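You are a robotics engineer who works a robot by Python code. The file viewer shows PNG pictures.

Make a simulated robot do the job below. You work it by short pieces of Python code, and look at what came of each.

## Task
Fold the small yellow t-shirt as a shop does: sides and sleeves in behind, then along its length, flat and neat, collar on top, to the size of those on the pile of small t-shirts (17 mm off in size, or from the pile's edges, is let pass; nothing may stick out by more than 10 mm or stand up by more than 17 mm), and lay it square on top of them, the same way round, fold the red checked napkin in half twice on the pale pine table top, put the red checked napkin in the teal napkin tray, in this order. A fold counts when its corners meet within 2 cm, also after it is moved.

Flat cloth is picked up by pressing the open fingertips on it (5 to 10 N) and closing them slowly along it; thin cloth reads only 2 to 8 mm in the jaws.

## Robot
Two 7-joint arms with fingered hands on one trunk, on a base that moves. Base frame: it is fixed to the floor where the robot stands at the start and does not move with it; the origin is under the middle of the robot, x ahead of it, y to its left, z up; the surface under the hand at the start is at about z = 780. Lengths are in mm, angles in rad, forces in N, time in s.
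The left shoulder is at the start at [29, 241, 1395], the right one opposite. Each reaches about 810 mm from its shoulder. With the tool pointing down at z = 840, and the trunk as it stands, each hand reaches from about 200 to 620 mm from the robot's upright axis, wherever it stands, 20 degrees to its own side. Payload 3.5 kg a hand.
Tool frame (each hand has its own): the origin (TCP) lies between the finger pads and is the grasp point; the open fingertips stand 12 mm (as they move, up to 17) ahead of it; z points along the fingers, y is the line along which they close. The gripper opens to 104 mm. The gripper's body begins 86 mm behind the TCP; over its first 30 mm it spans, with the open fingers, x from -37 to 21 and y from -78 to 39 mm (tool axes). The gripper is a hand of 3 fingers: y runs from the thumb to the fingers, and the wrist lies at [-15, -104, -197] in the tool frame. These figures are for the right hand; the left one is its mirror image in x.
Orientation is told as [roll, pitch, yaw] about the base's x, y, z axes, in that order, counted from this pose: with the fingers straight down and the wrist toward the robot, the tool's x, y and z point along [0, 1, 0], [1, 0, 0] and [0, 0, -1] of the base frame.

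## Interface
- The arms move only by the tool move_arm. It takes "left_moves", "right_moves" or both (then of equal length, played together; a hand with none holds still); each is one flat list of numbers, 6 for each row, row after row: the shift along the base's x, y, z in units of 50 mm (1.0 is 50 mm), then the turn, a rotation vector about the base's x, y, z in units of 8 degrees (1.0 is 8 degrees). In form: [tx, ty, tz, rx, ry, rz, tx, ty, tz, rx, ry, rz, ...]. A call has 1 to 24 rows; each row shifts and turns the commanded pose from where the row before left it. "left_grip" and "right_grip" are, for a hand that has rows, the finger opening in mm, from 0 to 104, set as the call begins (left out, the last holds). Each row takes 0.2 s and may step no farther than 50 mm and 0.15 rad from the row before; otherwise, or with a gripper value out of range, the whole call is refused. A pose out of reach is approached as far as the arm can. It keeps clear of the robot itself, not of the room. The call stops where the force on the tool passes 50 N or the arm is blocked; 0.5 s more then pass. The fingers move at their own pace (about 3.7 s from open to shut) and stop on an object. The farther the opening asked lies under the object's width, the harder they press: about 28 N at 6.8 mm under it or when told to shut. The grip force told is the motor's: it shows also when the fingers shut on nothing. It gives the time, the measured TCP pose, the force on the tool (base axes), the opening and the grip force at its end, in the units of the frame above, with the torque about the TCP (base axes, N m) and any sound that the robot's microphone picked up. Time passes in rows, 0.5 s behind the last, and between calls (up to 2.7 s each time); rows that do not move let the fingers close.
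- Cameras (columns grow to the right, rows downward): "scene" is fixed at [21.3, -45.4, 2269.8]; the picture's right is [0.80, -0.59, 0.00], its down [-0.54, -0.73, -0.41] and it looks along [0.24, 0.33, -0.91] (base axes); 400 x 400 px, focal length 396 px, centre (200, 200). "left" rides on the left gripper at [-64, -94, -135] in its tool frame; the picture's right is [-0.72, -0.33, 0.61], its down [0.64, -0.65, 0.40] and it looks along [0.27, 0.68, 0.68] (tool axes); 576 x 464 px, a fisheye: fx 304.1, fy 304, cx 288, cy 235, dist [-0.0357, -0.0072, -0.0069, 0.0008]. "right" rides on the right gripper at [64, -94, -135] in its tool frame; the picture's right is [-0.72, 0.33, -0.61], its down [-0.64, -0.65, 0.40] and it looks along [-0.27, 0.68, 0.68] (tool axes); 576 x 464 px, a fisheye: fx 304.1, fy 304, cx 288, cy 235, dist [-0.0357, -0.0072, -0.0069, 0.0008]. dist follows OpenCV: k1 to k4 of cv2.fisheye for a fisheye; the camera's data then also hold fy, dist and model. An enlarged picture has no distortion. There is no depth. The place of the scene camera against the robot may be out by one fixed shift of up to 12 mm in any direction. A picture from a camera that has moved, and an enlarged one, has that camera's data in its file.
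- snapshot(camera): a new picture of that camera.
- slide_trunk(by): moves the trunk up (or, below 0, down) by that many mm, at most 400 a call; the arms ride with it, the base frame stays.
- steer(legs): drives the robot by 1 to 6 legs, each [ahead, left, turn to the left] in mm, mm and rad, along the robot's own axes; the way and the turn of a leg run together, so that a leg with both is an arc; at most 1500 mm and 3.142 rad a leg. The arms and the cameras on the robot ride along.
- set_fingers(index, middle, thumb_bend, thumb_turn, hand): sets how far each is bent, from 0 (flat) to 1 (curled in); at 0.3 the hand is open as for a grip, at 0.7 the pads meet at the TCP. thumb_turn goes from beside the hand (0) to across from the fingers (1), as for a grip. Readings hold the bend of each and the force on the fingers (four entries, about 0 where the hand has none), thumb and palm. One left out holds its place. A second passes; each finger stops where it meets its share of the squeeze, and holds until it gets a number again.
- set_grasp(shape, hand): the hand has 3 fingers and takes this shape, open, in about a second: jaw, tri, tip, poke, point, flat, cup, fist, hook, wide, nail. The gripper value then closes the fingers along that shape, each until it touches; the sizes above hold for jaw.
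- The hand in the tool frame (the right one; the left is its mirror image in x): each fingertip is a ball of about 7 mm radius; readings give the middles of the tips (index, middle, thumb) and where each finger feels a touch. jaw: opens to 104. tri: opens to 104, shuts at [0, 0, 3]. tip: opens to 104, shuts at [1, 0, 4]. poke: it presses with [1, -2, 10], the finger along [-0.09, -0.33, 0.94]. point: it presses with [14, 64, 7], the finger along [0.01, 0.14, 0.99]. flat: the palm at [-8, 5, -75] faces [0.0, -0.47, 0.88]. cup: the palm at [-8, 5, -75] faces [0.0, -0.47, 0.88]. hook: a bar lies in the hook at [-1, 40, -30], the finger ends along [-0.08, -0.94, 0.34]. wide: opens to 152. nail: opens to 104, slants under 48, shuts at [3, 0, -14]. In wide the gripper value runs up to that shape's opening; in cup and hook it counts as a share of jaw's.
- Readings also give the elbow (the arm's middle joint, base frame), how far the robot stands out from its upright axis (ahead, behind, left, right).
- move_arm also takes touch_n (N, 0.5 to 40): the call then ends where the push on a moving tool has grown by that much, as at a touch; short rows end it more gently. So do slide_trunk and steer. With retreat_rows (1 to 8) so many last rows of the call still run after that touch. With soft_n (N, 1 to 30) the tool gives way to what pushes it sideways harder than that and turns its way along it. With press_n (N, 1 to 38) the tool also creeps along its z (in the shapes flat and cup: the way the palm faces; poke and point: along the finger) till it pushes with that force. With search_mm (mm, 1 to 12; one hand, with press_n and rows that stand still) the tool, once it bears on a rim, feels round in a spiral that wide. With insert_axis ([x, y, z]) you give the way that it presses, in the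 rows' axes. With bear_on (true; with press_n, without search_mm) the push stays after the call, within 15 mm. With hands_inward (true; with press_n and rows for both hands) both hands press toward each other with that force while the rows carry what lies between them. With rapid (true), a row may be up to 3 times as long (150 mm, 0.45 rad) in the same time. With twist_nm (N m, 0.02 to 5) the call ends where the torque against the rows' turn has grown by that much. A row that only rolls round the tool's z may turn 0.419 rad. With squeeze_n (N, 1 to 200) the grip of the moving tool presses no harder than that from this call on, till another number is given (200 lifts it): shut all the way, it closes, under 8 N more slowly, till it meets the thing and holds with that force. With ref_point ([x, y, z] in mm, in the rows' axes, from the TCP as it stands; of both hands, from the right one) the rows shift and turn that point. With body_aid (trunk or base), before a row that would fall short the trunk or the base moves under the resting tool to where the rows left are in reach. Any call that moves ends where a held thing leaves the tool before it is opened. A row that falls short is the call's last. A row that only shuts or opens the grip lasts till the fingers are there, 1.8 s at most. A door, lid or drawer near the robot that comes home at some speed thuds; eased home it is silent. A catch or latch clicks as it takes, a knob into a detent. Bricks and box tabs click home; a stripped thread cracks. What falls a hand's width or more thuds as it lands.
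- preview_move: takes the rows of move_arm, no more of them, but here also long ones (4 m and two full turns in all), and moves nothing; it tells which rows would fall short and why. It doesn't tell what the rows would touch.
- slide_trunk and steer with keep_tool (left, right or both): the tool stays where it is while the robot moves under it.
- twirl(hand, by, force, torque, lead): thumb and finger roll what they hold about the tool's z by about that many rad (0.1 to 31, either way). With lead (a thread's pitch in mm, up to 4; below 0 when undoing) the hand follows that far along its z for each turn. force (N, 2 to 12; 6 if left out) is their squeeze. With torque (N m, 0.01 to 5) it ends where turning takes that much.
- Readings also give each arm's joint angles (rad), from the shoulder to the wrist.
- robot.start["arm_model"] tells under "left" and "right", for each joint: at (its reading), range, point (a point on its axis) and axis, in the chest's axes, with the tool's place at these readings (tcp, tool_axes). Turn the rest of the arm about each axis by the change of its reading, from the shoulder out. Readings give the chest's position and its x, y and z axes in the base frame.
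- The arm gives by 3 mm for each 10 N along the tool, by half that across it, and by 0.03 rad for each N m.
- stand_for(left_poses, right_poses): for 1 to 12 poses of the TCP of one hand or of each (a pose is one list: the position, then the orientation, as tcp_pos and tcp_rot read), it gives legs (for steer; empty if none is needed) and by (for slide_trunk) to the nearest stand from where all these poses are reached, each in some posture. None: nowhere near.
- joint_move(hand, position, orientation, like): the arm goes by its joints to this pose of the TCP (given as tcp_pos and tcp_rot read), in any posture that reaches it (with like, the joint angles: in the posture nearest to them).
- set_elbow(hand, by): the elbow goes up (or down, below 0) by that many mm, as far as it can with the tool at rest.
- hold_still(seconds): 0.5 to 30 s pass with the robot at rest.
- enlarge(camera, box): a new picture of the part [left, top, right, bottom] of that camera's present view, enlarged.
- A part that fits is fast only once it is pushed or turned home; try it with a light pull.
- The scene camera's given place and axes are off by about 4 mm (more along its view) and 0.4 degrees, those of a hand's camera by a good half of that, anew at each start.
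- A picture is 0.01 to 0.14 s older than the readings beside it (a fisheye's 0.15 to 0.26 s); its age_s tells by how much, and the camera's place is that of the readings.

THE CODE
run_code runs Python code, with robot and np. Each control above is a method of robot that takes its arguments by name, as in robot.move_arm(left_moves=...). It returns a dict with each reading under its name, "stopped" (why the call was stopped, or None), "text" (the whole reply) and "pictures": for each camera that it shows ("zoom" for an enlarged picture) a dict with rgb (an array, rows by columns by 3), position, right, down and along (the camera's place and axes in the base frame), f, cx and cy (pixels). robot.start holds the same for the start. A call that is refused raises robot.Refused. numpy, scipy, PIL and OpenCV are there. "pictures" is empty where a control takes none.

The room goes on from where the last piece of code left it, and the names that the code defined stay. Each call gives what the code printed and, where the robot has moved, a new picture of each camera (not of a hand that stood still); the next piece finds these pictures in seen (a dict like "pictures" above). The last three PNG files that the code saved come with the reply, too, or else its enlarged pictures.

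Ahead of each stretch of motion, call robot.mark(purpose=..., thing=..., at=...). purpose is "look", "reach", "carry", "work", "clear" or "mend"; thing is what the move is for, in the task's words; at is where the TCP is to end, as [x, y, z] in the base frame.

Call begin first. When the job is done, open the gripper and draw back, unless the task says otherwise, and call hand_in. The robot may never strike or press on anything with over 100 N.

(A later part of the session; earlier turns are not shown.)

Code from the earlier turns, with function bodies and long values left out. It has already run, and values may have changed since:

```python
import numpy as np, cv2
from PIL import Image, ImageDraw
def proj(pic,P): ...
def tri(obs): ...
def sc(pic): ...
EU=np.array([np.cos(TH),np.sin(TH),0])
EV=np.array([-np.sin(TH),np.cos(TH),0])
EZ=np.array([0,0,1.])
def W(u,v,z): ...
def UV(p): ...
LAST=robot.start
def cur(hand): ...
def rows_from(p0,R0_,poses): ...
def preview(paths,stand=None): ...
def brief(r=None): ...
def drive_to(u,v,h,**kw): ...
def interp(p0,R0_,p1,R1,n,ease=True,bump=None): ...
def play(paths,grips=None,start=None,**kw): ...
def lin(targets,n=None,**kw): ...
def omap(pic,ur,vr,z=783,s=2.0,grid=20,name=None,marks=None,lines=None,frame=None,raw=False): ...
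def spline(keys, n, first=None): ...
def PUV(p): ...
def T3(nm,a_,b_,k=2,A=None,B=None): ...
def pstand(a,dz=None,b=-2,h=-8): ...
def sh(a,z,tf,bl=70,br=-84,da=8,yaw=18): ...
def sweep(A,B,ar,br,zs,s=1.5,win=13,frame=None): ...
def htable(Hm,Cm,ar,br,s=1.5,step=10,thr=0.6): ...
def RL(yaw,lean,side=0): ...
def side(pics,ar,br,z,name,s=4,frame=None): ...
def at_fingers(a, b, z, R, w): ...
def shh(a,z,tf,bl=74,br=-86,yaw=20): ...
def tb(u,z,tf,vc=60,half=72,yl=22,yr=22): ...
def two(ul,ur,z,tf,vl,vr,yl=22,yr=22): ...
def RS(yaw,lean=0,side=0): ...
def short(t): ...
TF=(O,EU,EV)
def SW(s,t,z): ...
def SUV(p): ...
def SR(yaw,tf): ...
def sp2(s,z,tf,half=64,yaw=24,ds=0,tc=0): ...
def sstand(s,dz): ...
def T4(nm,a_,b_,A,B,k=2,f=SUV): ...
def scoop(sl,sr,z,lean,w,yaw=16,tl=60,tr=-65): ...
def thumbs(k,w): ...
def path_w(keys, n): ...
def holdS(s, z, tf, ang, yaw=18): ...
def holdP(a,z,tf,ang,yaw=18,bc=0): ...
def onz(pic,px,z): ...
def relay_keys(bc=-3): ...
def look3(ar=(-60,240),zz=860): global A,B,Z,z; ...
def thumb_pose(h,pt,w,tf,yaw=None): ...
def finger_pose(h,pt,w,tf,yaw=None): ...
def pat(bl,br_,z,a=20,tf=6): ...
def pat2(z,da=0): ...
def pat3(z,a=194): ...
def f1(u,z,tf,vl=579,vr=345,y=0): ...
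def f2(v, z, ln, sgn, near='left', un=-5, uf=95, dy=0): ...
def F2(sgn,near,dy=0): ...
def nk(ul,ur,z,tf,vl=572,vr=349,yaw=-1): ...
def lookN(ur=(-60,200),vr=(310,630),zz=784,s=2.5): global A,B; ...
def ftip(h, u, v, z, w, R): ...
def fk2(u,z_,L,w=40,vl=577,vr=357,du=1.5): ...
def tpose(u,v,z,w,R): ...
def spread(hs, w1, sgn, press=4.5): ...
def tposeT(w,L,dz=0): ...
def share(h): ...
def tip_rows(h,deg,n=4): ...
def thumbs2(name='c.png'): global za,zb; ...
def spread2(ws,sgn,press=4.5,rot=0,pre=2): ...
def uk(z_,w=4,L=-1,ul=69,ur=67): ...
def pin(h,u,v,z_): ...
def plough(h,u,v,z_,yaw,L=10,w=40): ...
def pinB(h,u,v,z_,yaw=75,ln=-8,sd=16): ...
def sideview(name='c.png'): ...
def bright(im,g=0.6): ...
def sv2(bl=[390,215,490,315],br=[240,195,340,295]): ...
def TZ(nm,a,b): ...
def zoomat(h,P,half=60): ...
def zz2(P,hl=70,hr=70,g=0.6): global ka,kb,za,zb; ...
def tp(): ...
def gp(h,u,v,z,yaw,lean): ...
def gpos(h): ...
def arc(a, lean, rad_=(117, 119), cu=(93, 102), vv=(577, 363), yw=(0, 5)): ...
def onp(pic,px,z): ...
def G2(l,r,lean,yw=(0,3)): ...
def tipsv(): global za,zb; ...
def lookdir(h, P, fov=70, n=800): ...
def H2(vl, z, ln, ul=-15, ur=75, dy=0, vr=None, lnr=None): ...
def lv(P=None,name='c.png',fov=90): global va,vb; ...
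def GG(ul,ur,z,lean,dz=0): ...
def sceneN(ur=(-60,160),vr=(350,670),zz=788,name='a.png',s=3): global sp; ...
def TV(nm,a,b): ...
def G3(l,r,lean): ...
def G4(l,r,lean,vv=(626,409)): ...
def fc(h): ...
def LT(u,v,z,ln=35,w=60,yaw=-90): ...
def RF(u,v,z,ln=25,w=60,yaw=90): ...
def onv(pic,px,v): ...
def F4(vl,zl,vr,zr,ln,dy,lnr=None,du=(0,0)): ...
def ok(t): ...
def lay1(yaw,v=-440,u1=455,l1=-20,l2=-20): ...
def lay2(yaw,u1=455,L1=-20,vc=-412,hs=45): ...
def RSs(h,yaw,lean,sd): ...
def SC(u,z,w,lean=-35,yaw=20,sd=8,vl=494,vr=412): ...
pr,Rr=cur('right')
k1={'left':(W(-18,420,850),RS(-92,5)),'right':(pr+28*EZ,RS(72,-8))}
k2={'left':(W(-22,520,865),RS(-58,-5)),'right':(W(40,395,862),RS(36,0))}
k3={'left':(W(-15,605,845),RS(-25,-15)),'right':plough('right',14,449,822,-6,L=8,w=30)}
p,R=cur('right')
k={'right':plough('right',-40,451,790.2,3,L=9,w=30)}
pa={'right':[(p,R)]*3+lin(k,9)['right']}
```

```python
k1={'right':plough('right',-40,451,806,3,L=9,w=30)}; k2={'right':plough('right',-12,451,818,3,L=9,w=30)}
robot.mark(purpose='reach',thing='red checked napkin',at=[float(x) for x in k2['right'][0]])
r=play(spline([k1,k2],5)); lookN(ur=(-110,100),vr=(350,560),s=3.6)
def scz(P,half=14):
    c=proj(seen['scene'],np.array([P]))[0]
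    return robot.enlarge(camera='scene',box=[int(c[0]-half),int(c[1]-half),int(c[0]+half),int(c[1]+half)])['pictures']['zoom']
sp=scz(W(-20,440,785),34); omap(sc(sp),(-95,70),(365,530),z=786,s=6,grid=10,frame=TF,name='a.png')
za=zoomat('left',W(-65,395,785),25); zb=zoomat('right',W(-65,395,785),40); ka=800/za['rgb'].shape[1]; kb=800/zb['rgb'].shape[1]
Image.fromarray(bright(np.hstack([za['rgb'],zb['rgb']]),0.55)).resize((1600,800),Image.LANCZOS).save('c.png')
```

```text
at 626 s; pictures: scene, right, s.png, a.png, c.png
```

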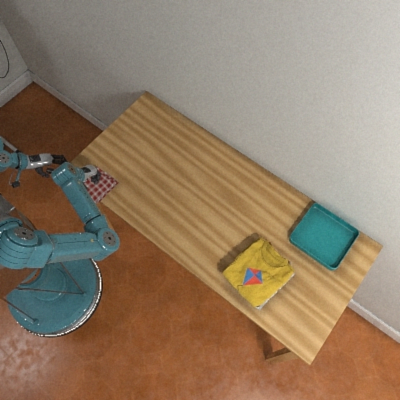

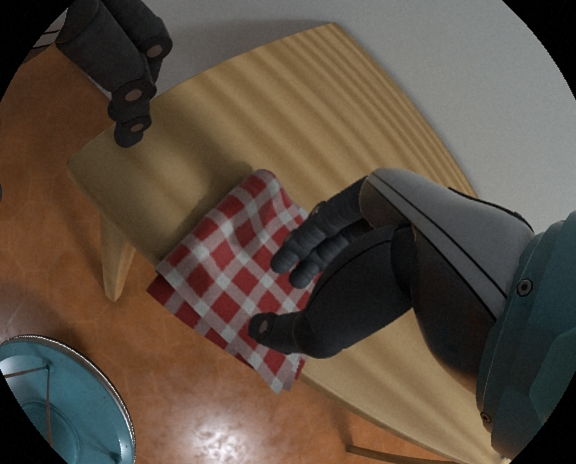

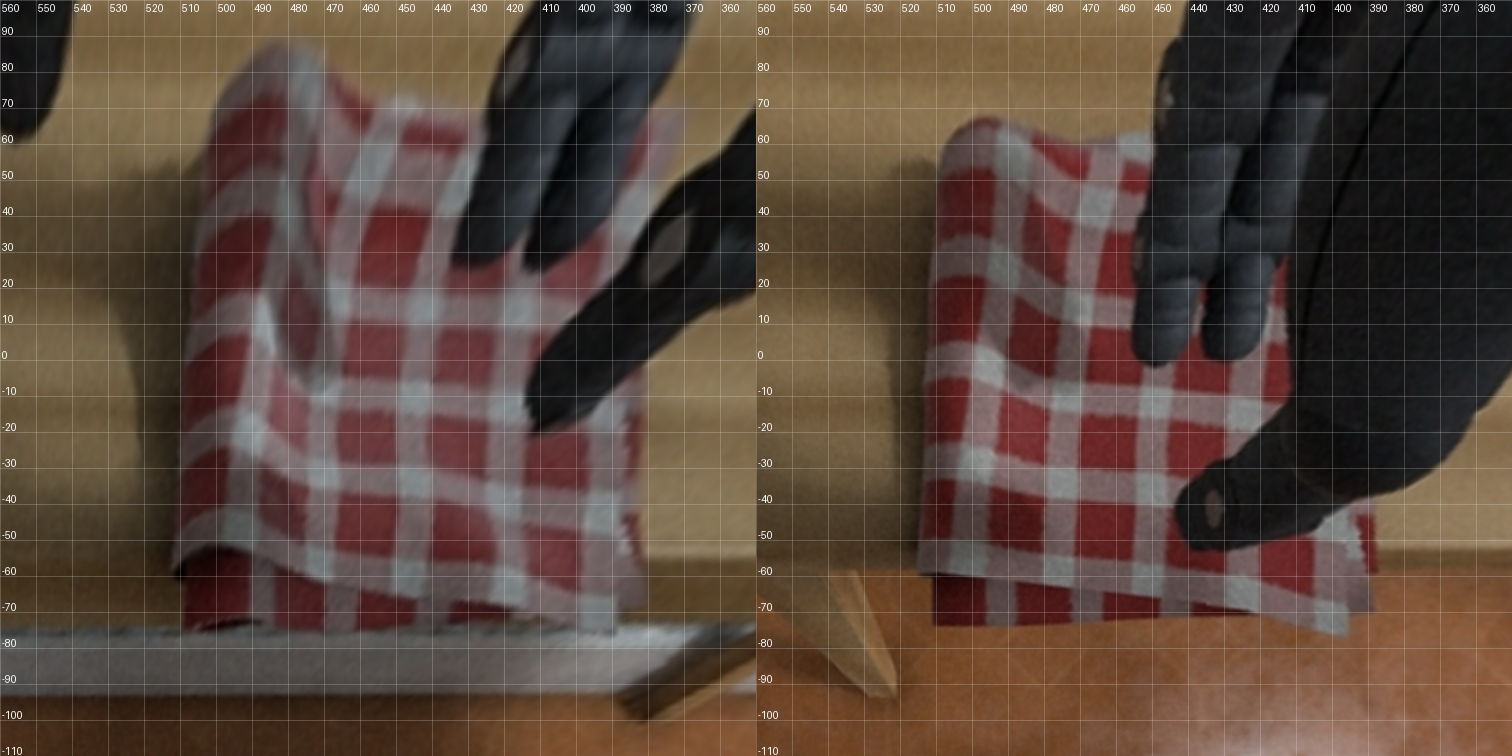

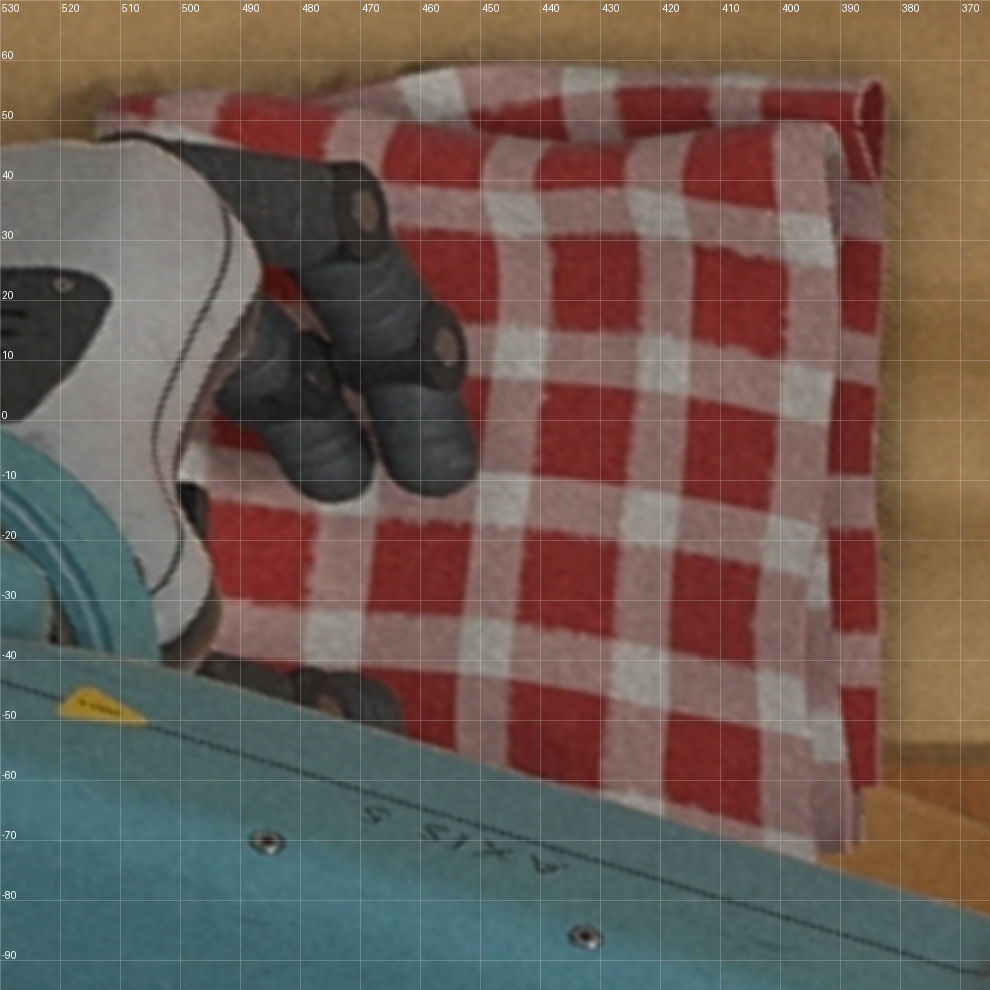

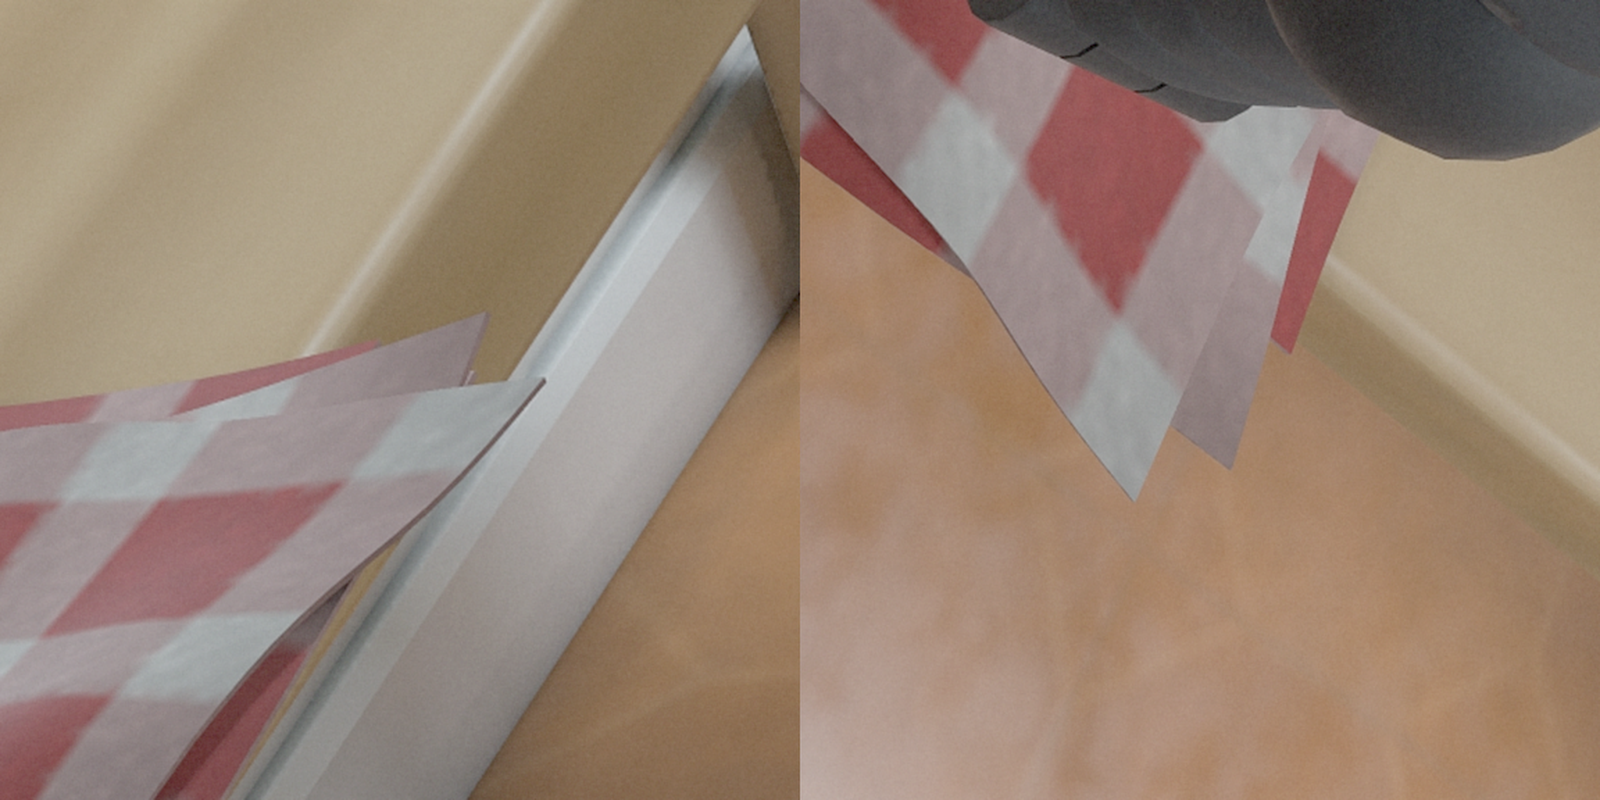

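```python
k0={'right':plough('right',-12,449,789.6,3,L=9,w=30)}
k={'right':plough('right',-29,449,789.6,3,L=9,w=30)}
robot.mark(purpose='work',thing='red checked napkin',at=[float(x) for x in k['right'][0]])
r=play(lin(k0,5))
p,R=cur('right'); pa={'right':[(p,R)]*4+interp(p,R,p-17*EU,R,4)}
r=play(pa,press_n=4); brief(); tp()
def chk():
    global za,zb,ka,kb,sp
    lookN(ur=(-110,100),vr=(350,560),s=3.6)
    sp=scz(W(-30,440,785),34); omap(sc(sp),(-105,60),(365,530),z=786,s=6,grid=10,frame=TF,name='a.png')
    za=zoomat('left',W(-72,395,782),25); zb=zoomat('right',W(-72,395,782),40); ka=800/za['rgb'].shape[1]; kb=800/zb['rgb'].shape[1]
    Image.fromarray(bright(np.hstack([za['rgb'],zb['rgb']]),0.55)).resize((1600,800),Image.LANCZOS).save('c.png')
chk()
```

```text
t 629.9 stopped: None stand [-4.472e+02  5.072e+02 -2.000e-01 -1.975e+02]
  left uv [-77.  592.7] z 845.0 rot [ -0.4 -14.8  -9.6] F [-1.1, 0.2, -1.3] w 70.3 gf 0.0 elbow [-126.  905.] 1140.0 q [ 1.57  0.62 -2.32  2.4  -0.12 -1.3   1.91]
  right uv [-50.1 450.8] z 797.0 rot [-0.1  8.8 18.1] F [2.6, 0.1, 3.2] w 30.6 gf 0.0 elbow [-217.  174.] 957.0 q [ 0.69  0.39 -1.15  2.01  0.23 -1.65  1.15]
left [array([-42.8, 570.8, 851.3]), array([-34.2, 585. , 852.4]), array([-113.9,  609.9,  831.3])]
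right [array([-28., 457., 790.]), array([-28. , 441.1, 789.5]), array([-73.4, 449.2, 797.2])]
at 630 s; pictures: scene, right, s.png, a.png, c.png
```

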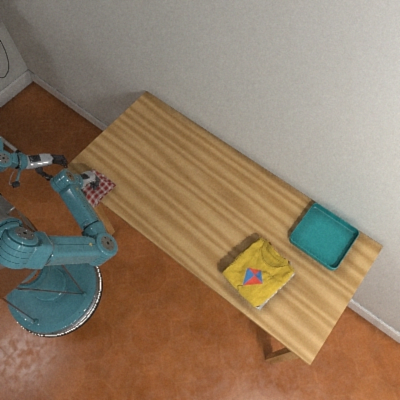

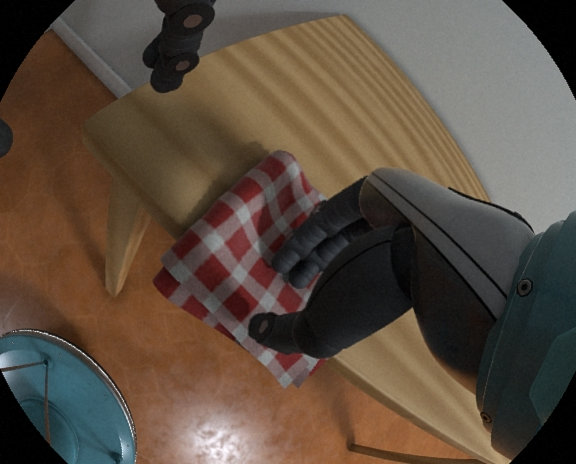

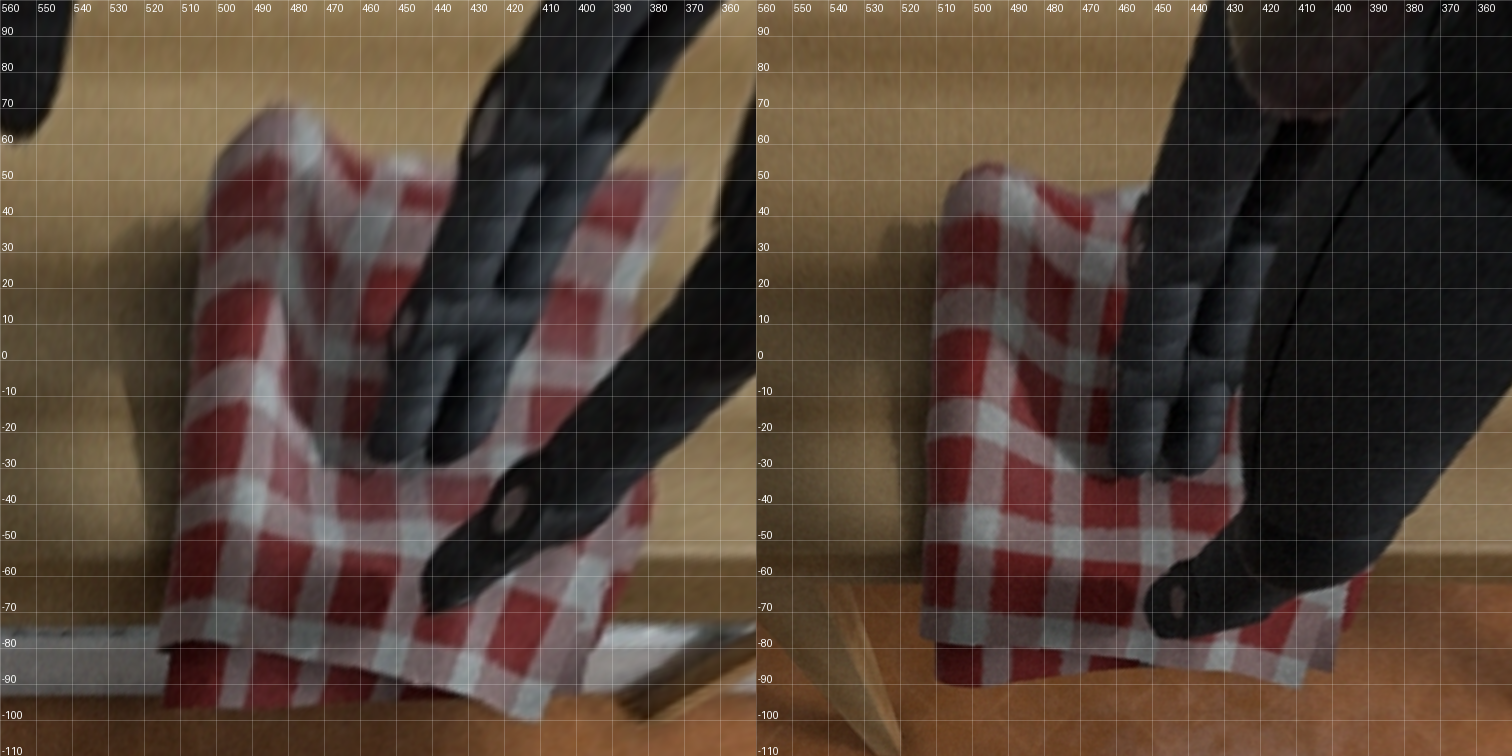

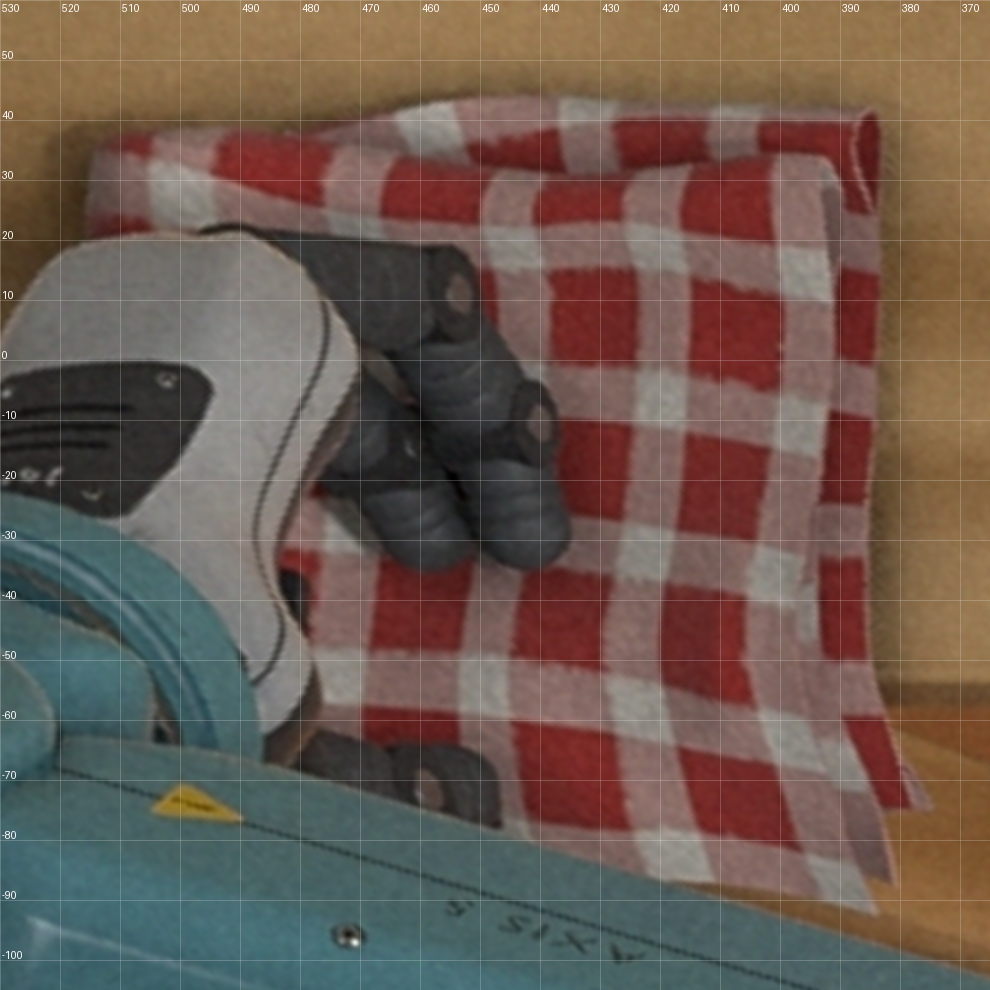

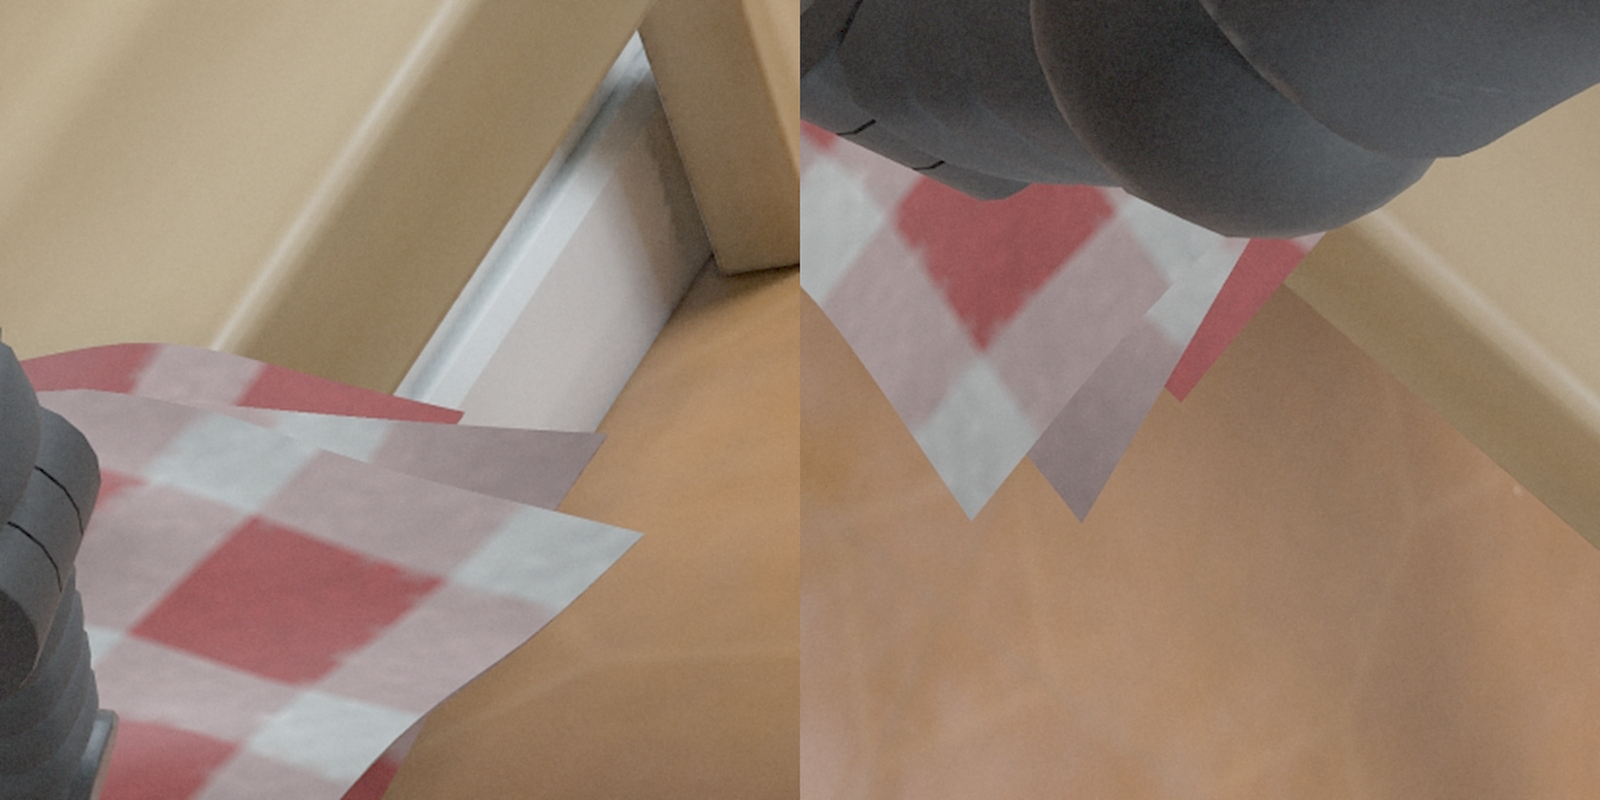

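```python
p,R=cur('right'); p1=p+2.0*EZ
pa={'right':[(p1,R),(p1,R)]+interp(p1,R,p1+9*EU-2*EV,R,3,ease=False)}
robot.mark(purpose='mend',thing='red checked napkin',at=[float(x) for x in pa['right'][-1][0]])
r=play(pa); brief(); tp(); chk()
```

```text
t 631.7 stopped: None stand [-4.472e+02  5.072e+02 -2.000e-01 -1.975e+02]
  left uv [-76.9 592.6] z 844.9 rot [ -0.4 -14.8  -9.6] F [-0.9, 0.2, -1.5] w 70.3 gf 0.1 elbow [-126.  905.] 1140.0 q [ 1.57  0.62 -2.32  2.4  -0.12 -1.3   1.91]
  right uv [-41.4 448.3] z 797.9 rot [-0.2  9.1 18. ] F [0.9, -0.2, -0.5] w 30.2 gf 0.1 elbow [-214.  174.] 959.0 q [ 0.7   0.39 -1.14  1.99  0.25 -1.64  1.13]
left [array([-42.7, 570.7, 851.2]), array([-34.1, 584.9, 852.3]), array([-113.8,  609.8,  831.2])]
right [array([-21.1, 455.6, 790.1]), array([-19.4, 438.5, 790.3]), array([-64.7, 446.7, 798.2])]
at 632 s; pictures: scene, right, s.png, a.png, c.png
```

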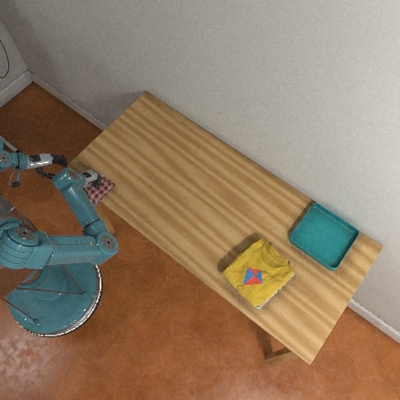

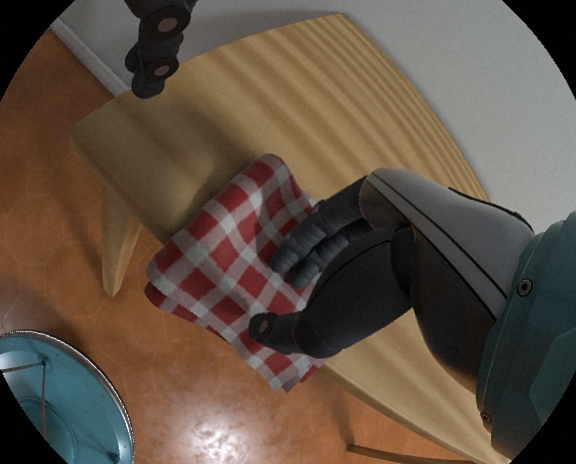

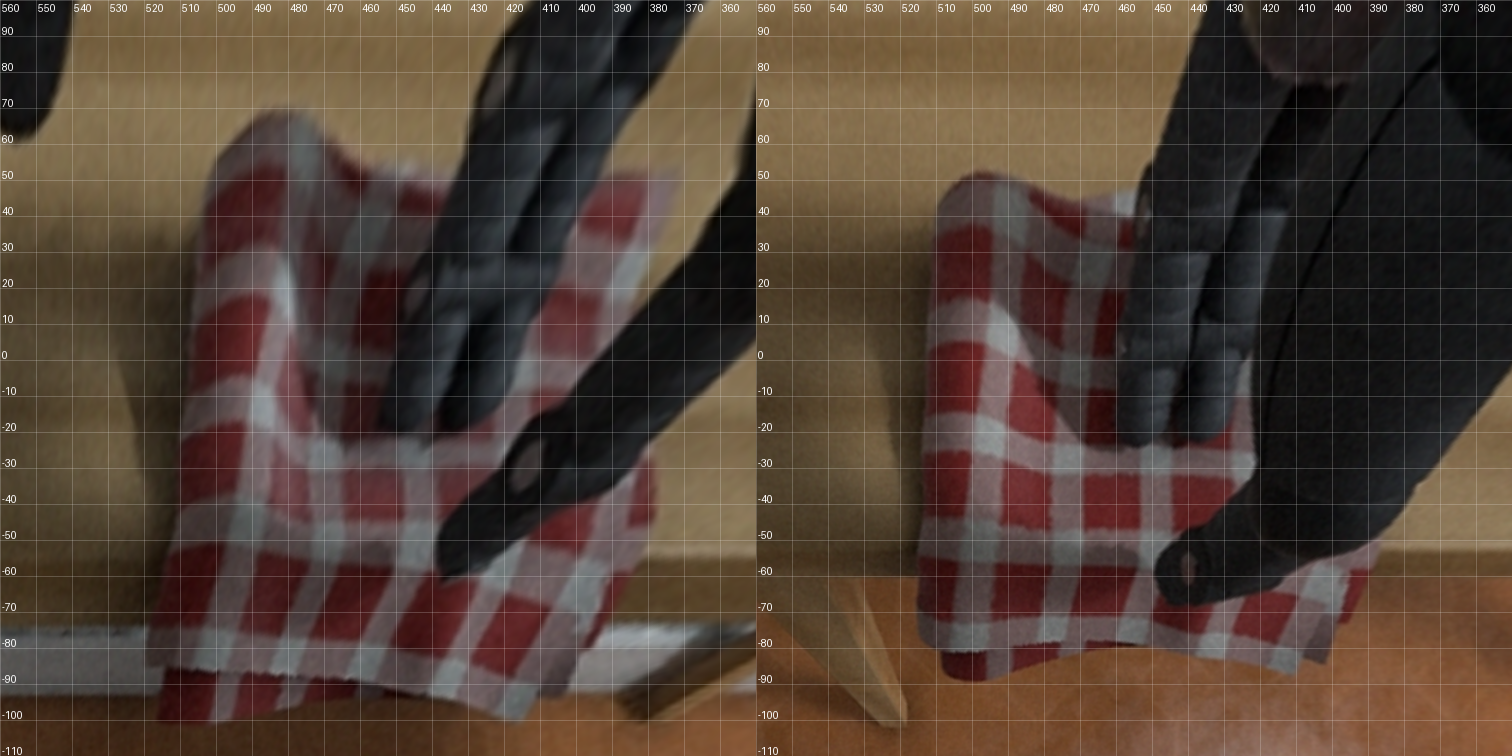

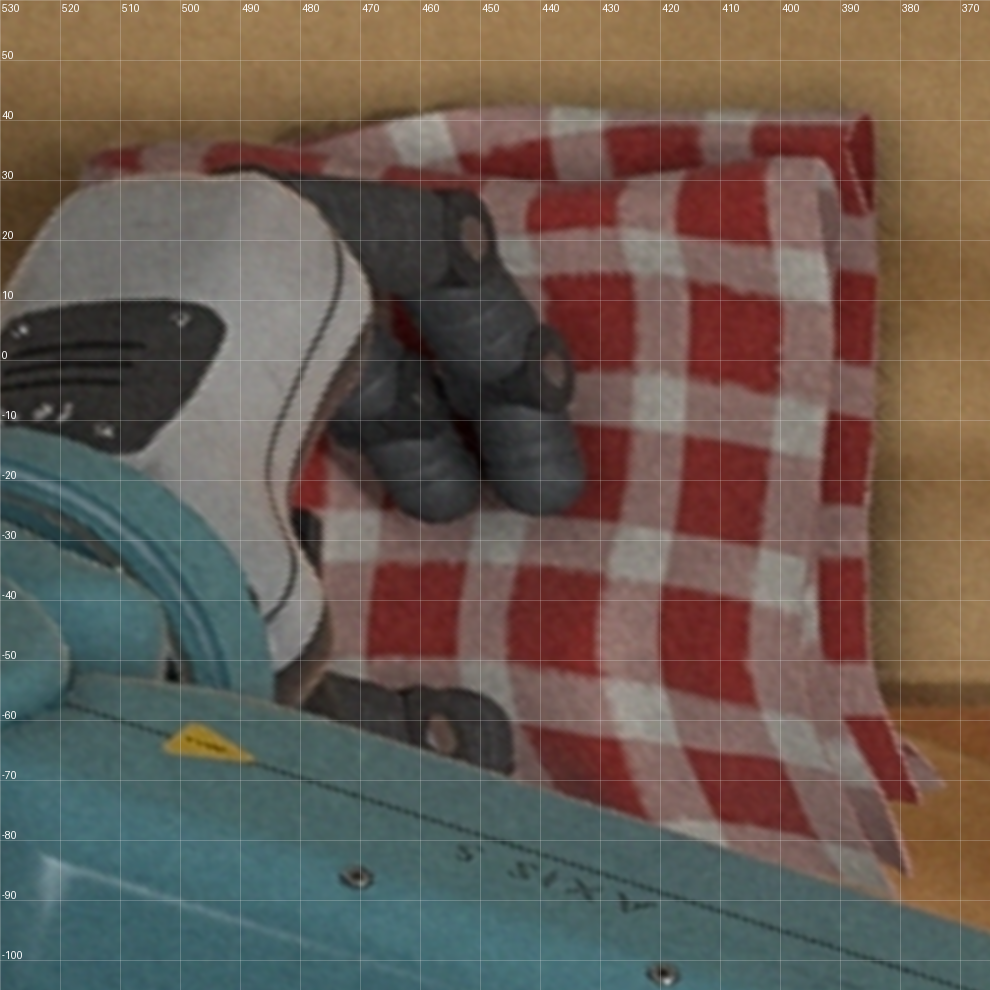

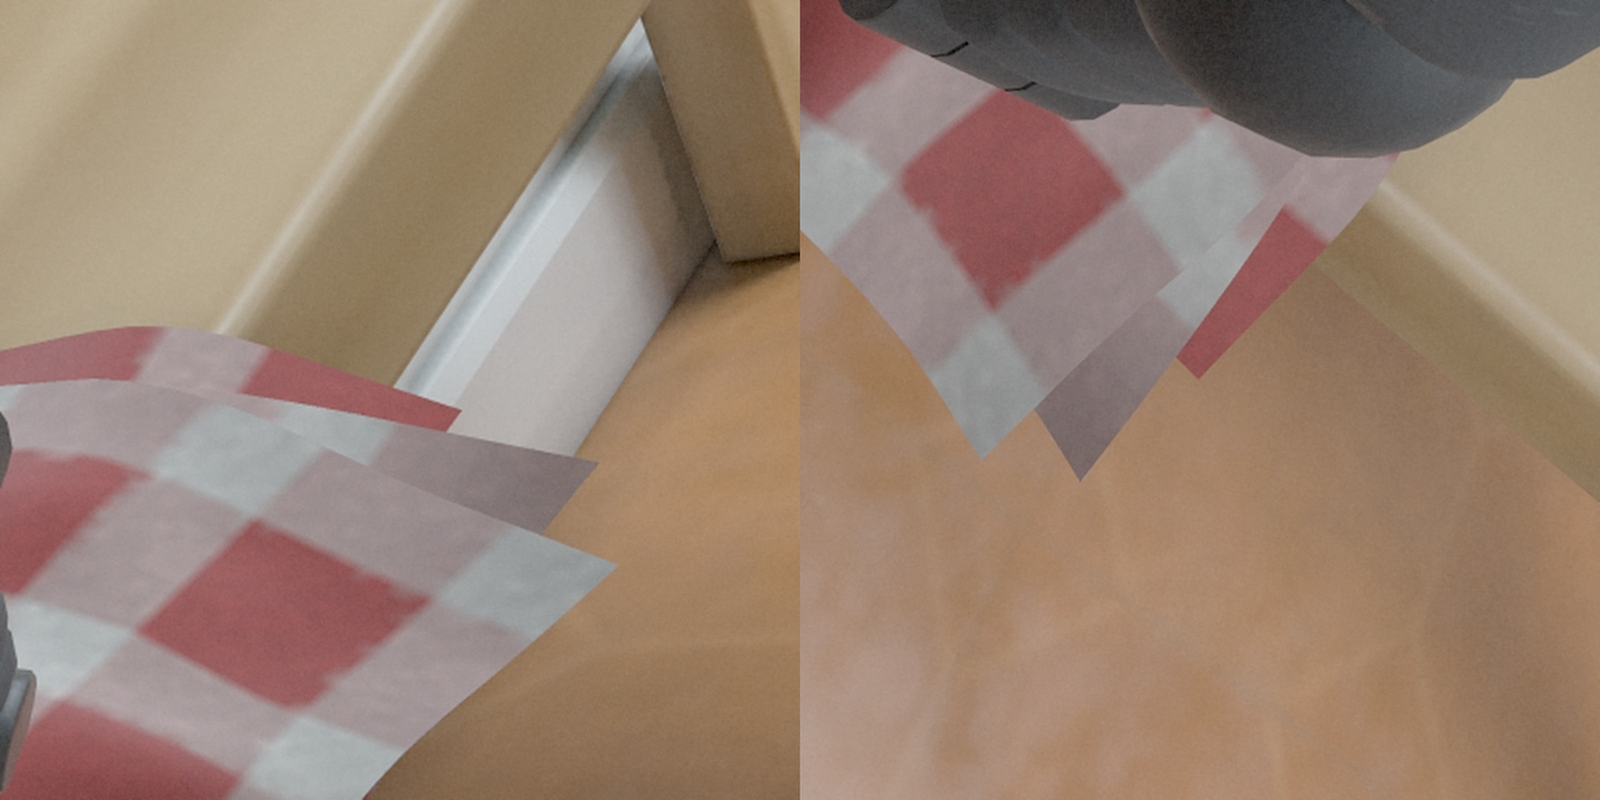

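```python
def TS(nm,a,b,s=None):
    obs=[(za,np.array(a)/ka),(zb,(np.array(b)-[800,0])/kb)]
    if s is not None:
        P=W(s[0],s[1],786); spc=sc(sp); obs.append((spc,proj(spc,np.array([P]))[0]))
    p,e=tri(obs); print(nm,UV(p).round(1),round(p[2],1),np.round(e,1)); return p
c1=TS('BL',(617,566),(982,459),(-89,381)); c2=TS('TL',(598,463),(1081,482),(-86,378)); c3=TS('TR',(461,410),(1199,379),(-74,377))
print(np.linalg.norm(c1-c3),np.linalg.norm(c2-c3),np.linalg.norm(c1-c2))
c1=TS('BL',(617,566),(982,459)); c2=TS('TL',(598,463),(1081,482)); c3=TS('TR',(461,410),(1199,379))
print(np.linalg.norm(c1-c3),np.linalg.norm(c2-c3),np.linalg.norm(c1-c2))
lv(W(-60,452,775),fov=50)
```

```text
BL [-84.6 393.9] 760.5 [1.9 2.2 0.5]
TL [-82.4 387.8] 766.8 [1.9 2.2 0.7]
TR [-71.  384.5] 771.7 [1.9 2.2 0.7]
19.93091279921088 12.790527384684733 9.007224605155947
BL [-84.8 394.9] 761.8 [2. 2.]
TL [-82.9 389.6] 768.8 [2. 2.]
TR [-71.6 386.1] 773.5 [2. 2.]
19.7511031549613 12.685794820263563 9.05105028571979
at 632 s; pictures: c.png
```

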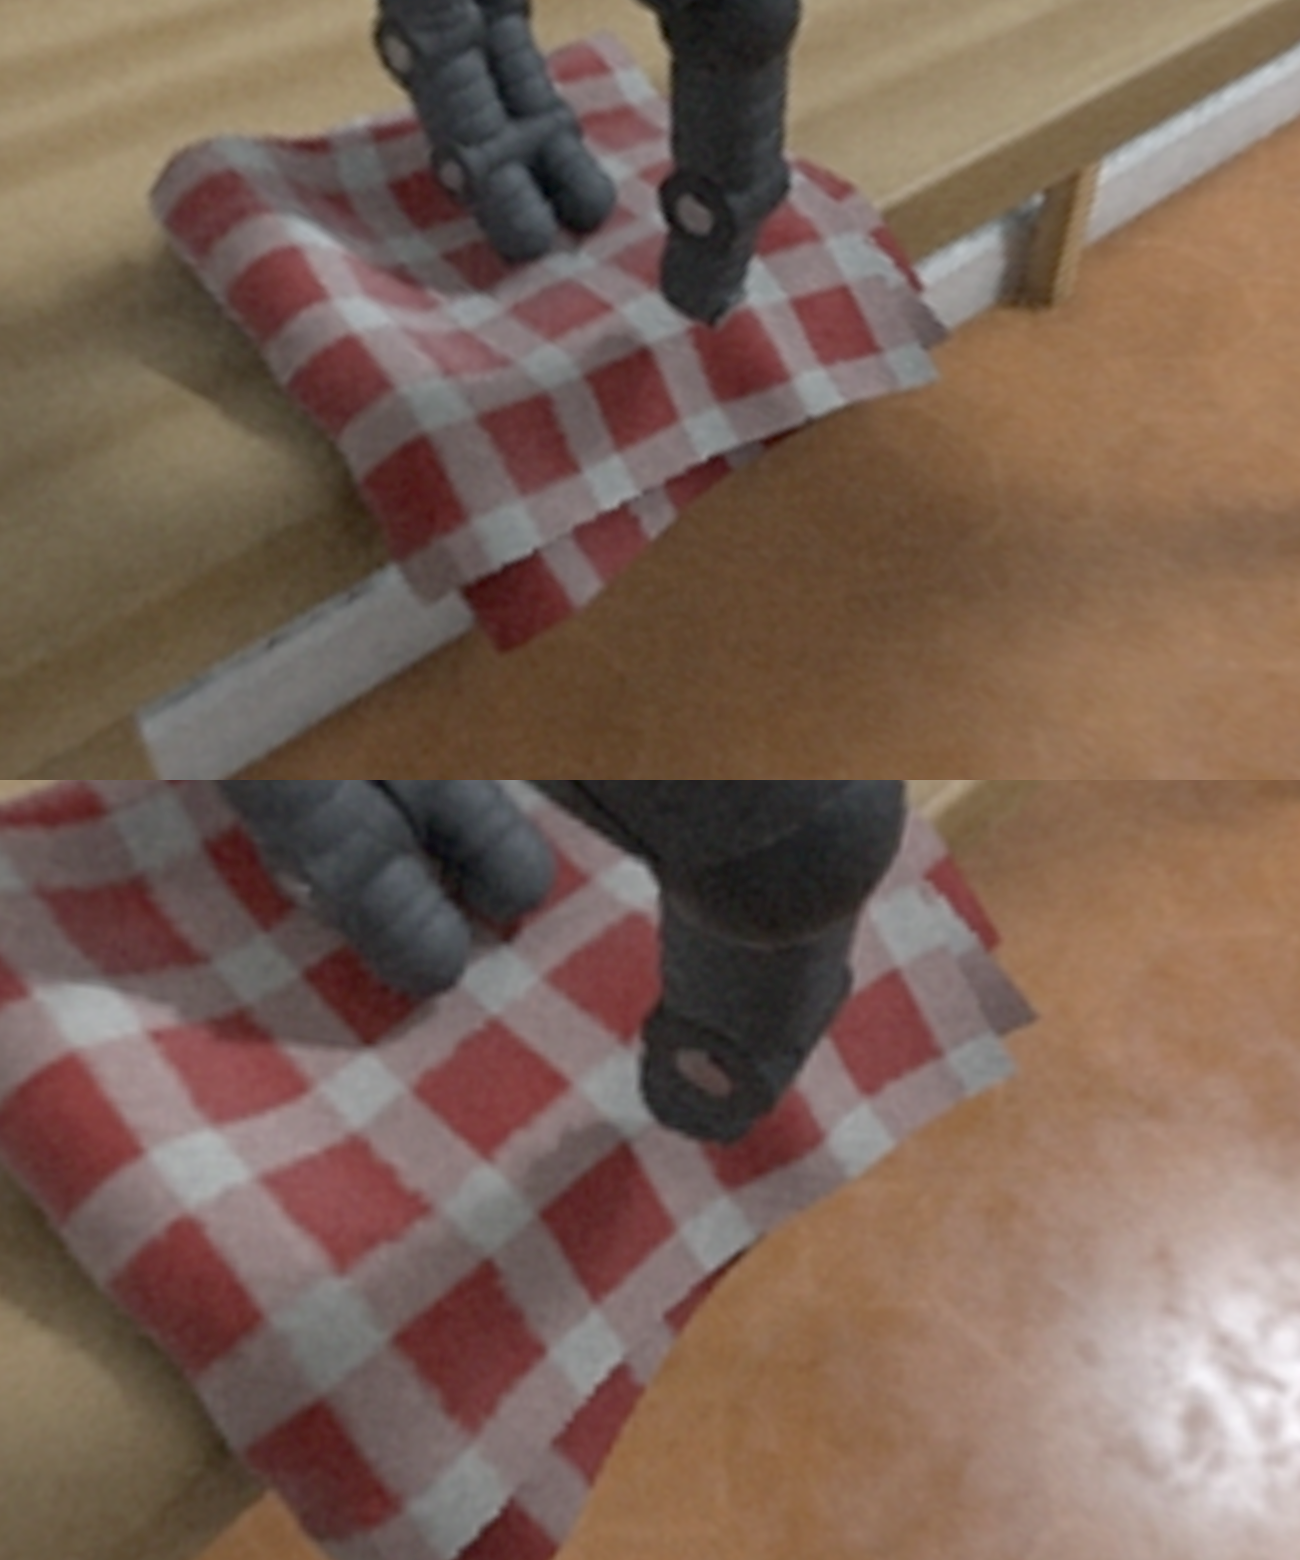

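```python
p,R=cur('right')
pa={'right':[(p,R)]*4+interp(p,R,p+9*EU-2*EV,R,3,ease=False)}
robot.mark(purpose='mend',thing='red checked napkin',at=[float(x) for x in pa['right'][-1][0]])
r=play(pa,press_n=2.5); brief(); tp(); chk()
```

```text
t 633.7 stopped: None stand [-4.472e+02  5.072e+02 -2.000e-01 -1.975e+02]
  left uv [-77.1 592.6] z 845.0 rot [ -0.4 -14.8  -9.7] F [-0.8, 0.0, -1.3] w 70.3 gf 0.0 elbow [-126.  905.] 1140.0 q [ 1.57  0.62 -2.32  2.4  -0.12 -1.3   1.91]
  right uv [-33.2 446.2] z 796.4 rot [-0.1  8.9 18.1] F [0.2, -0.7, 4.0] w 29.8 gf 0.1 elbow [-212.  174.] 960.0 q [ 0.71  0.39 -1.13  1.96  0.26 -1.62  1.12]
left [array([-42.9, 570.7, 851.3]), array([-34.3, 584.9, 852.4]), array([-114. ,  609.9,  831.3])]
right [array([-14.5, 453.3, 789.3]), array([-11.2, 436.5, 788.9]), array([-56.5, 444.5, 796.6])]
at 634 s; pictures: scene, right, s.png, a.png, c.png
```

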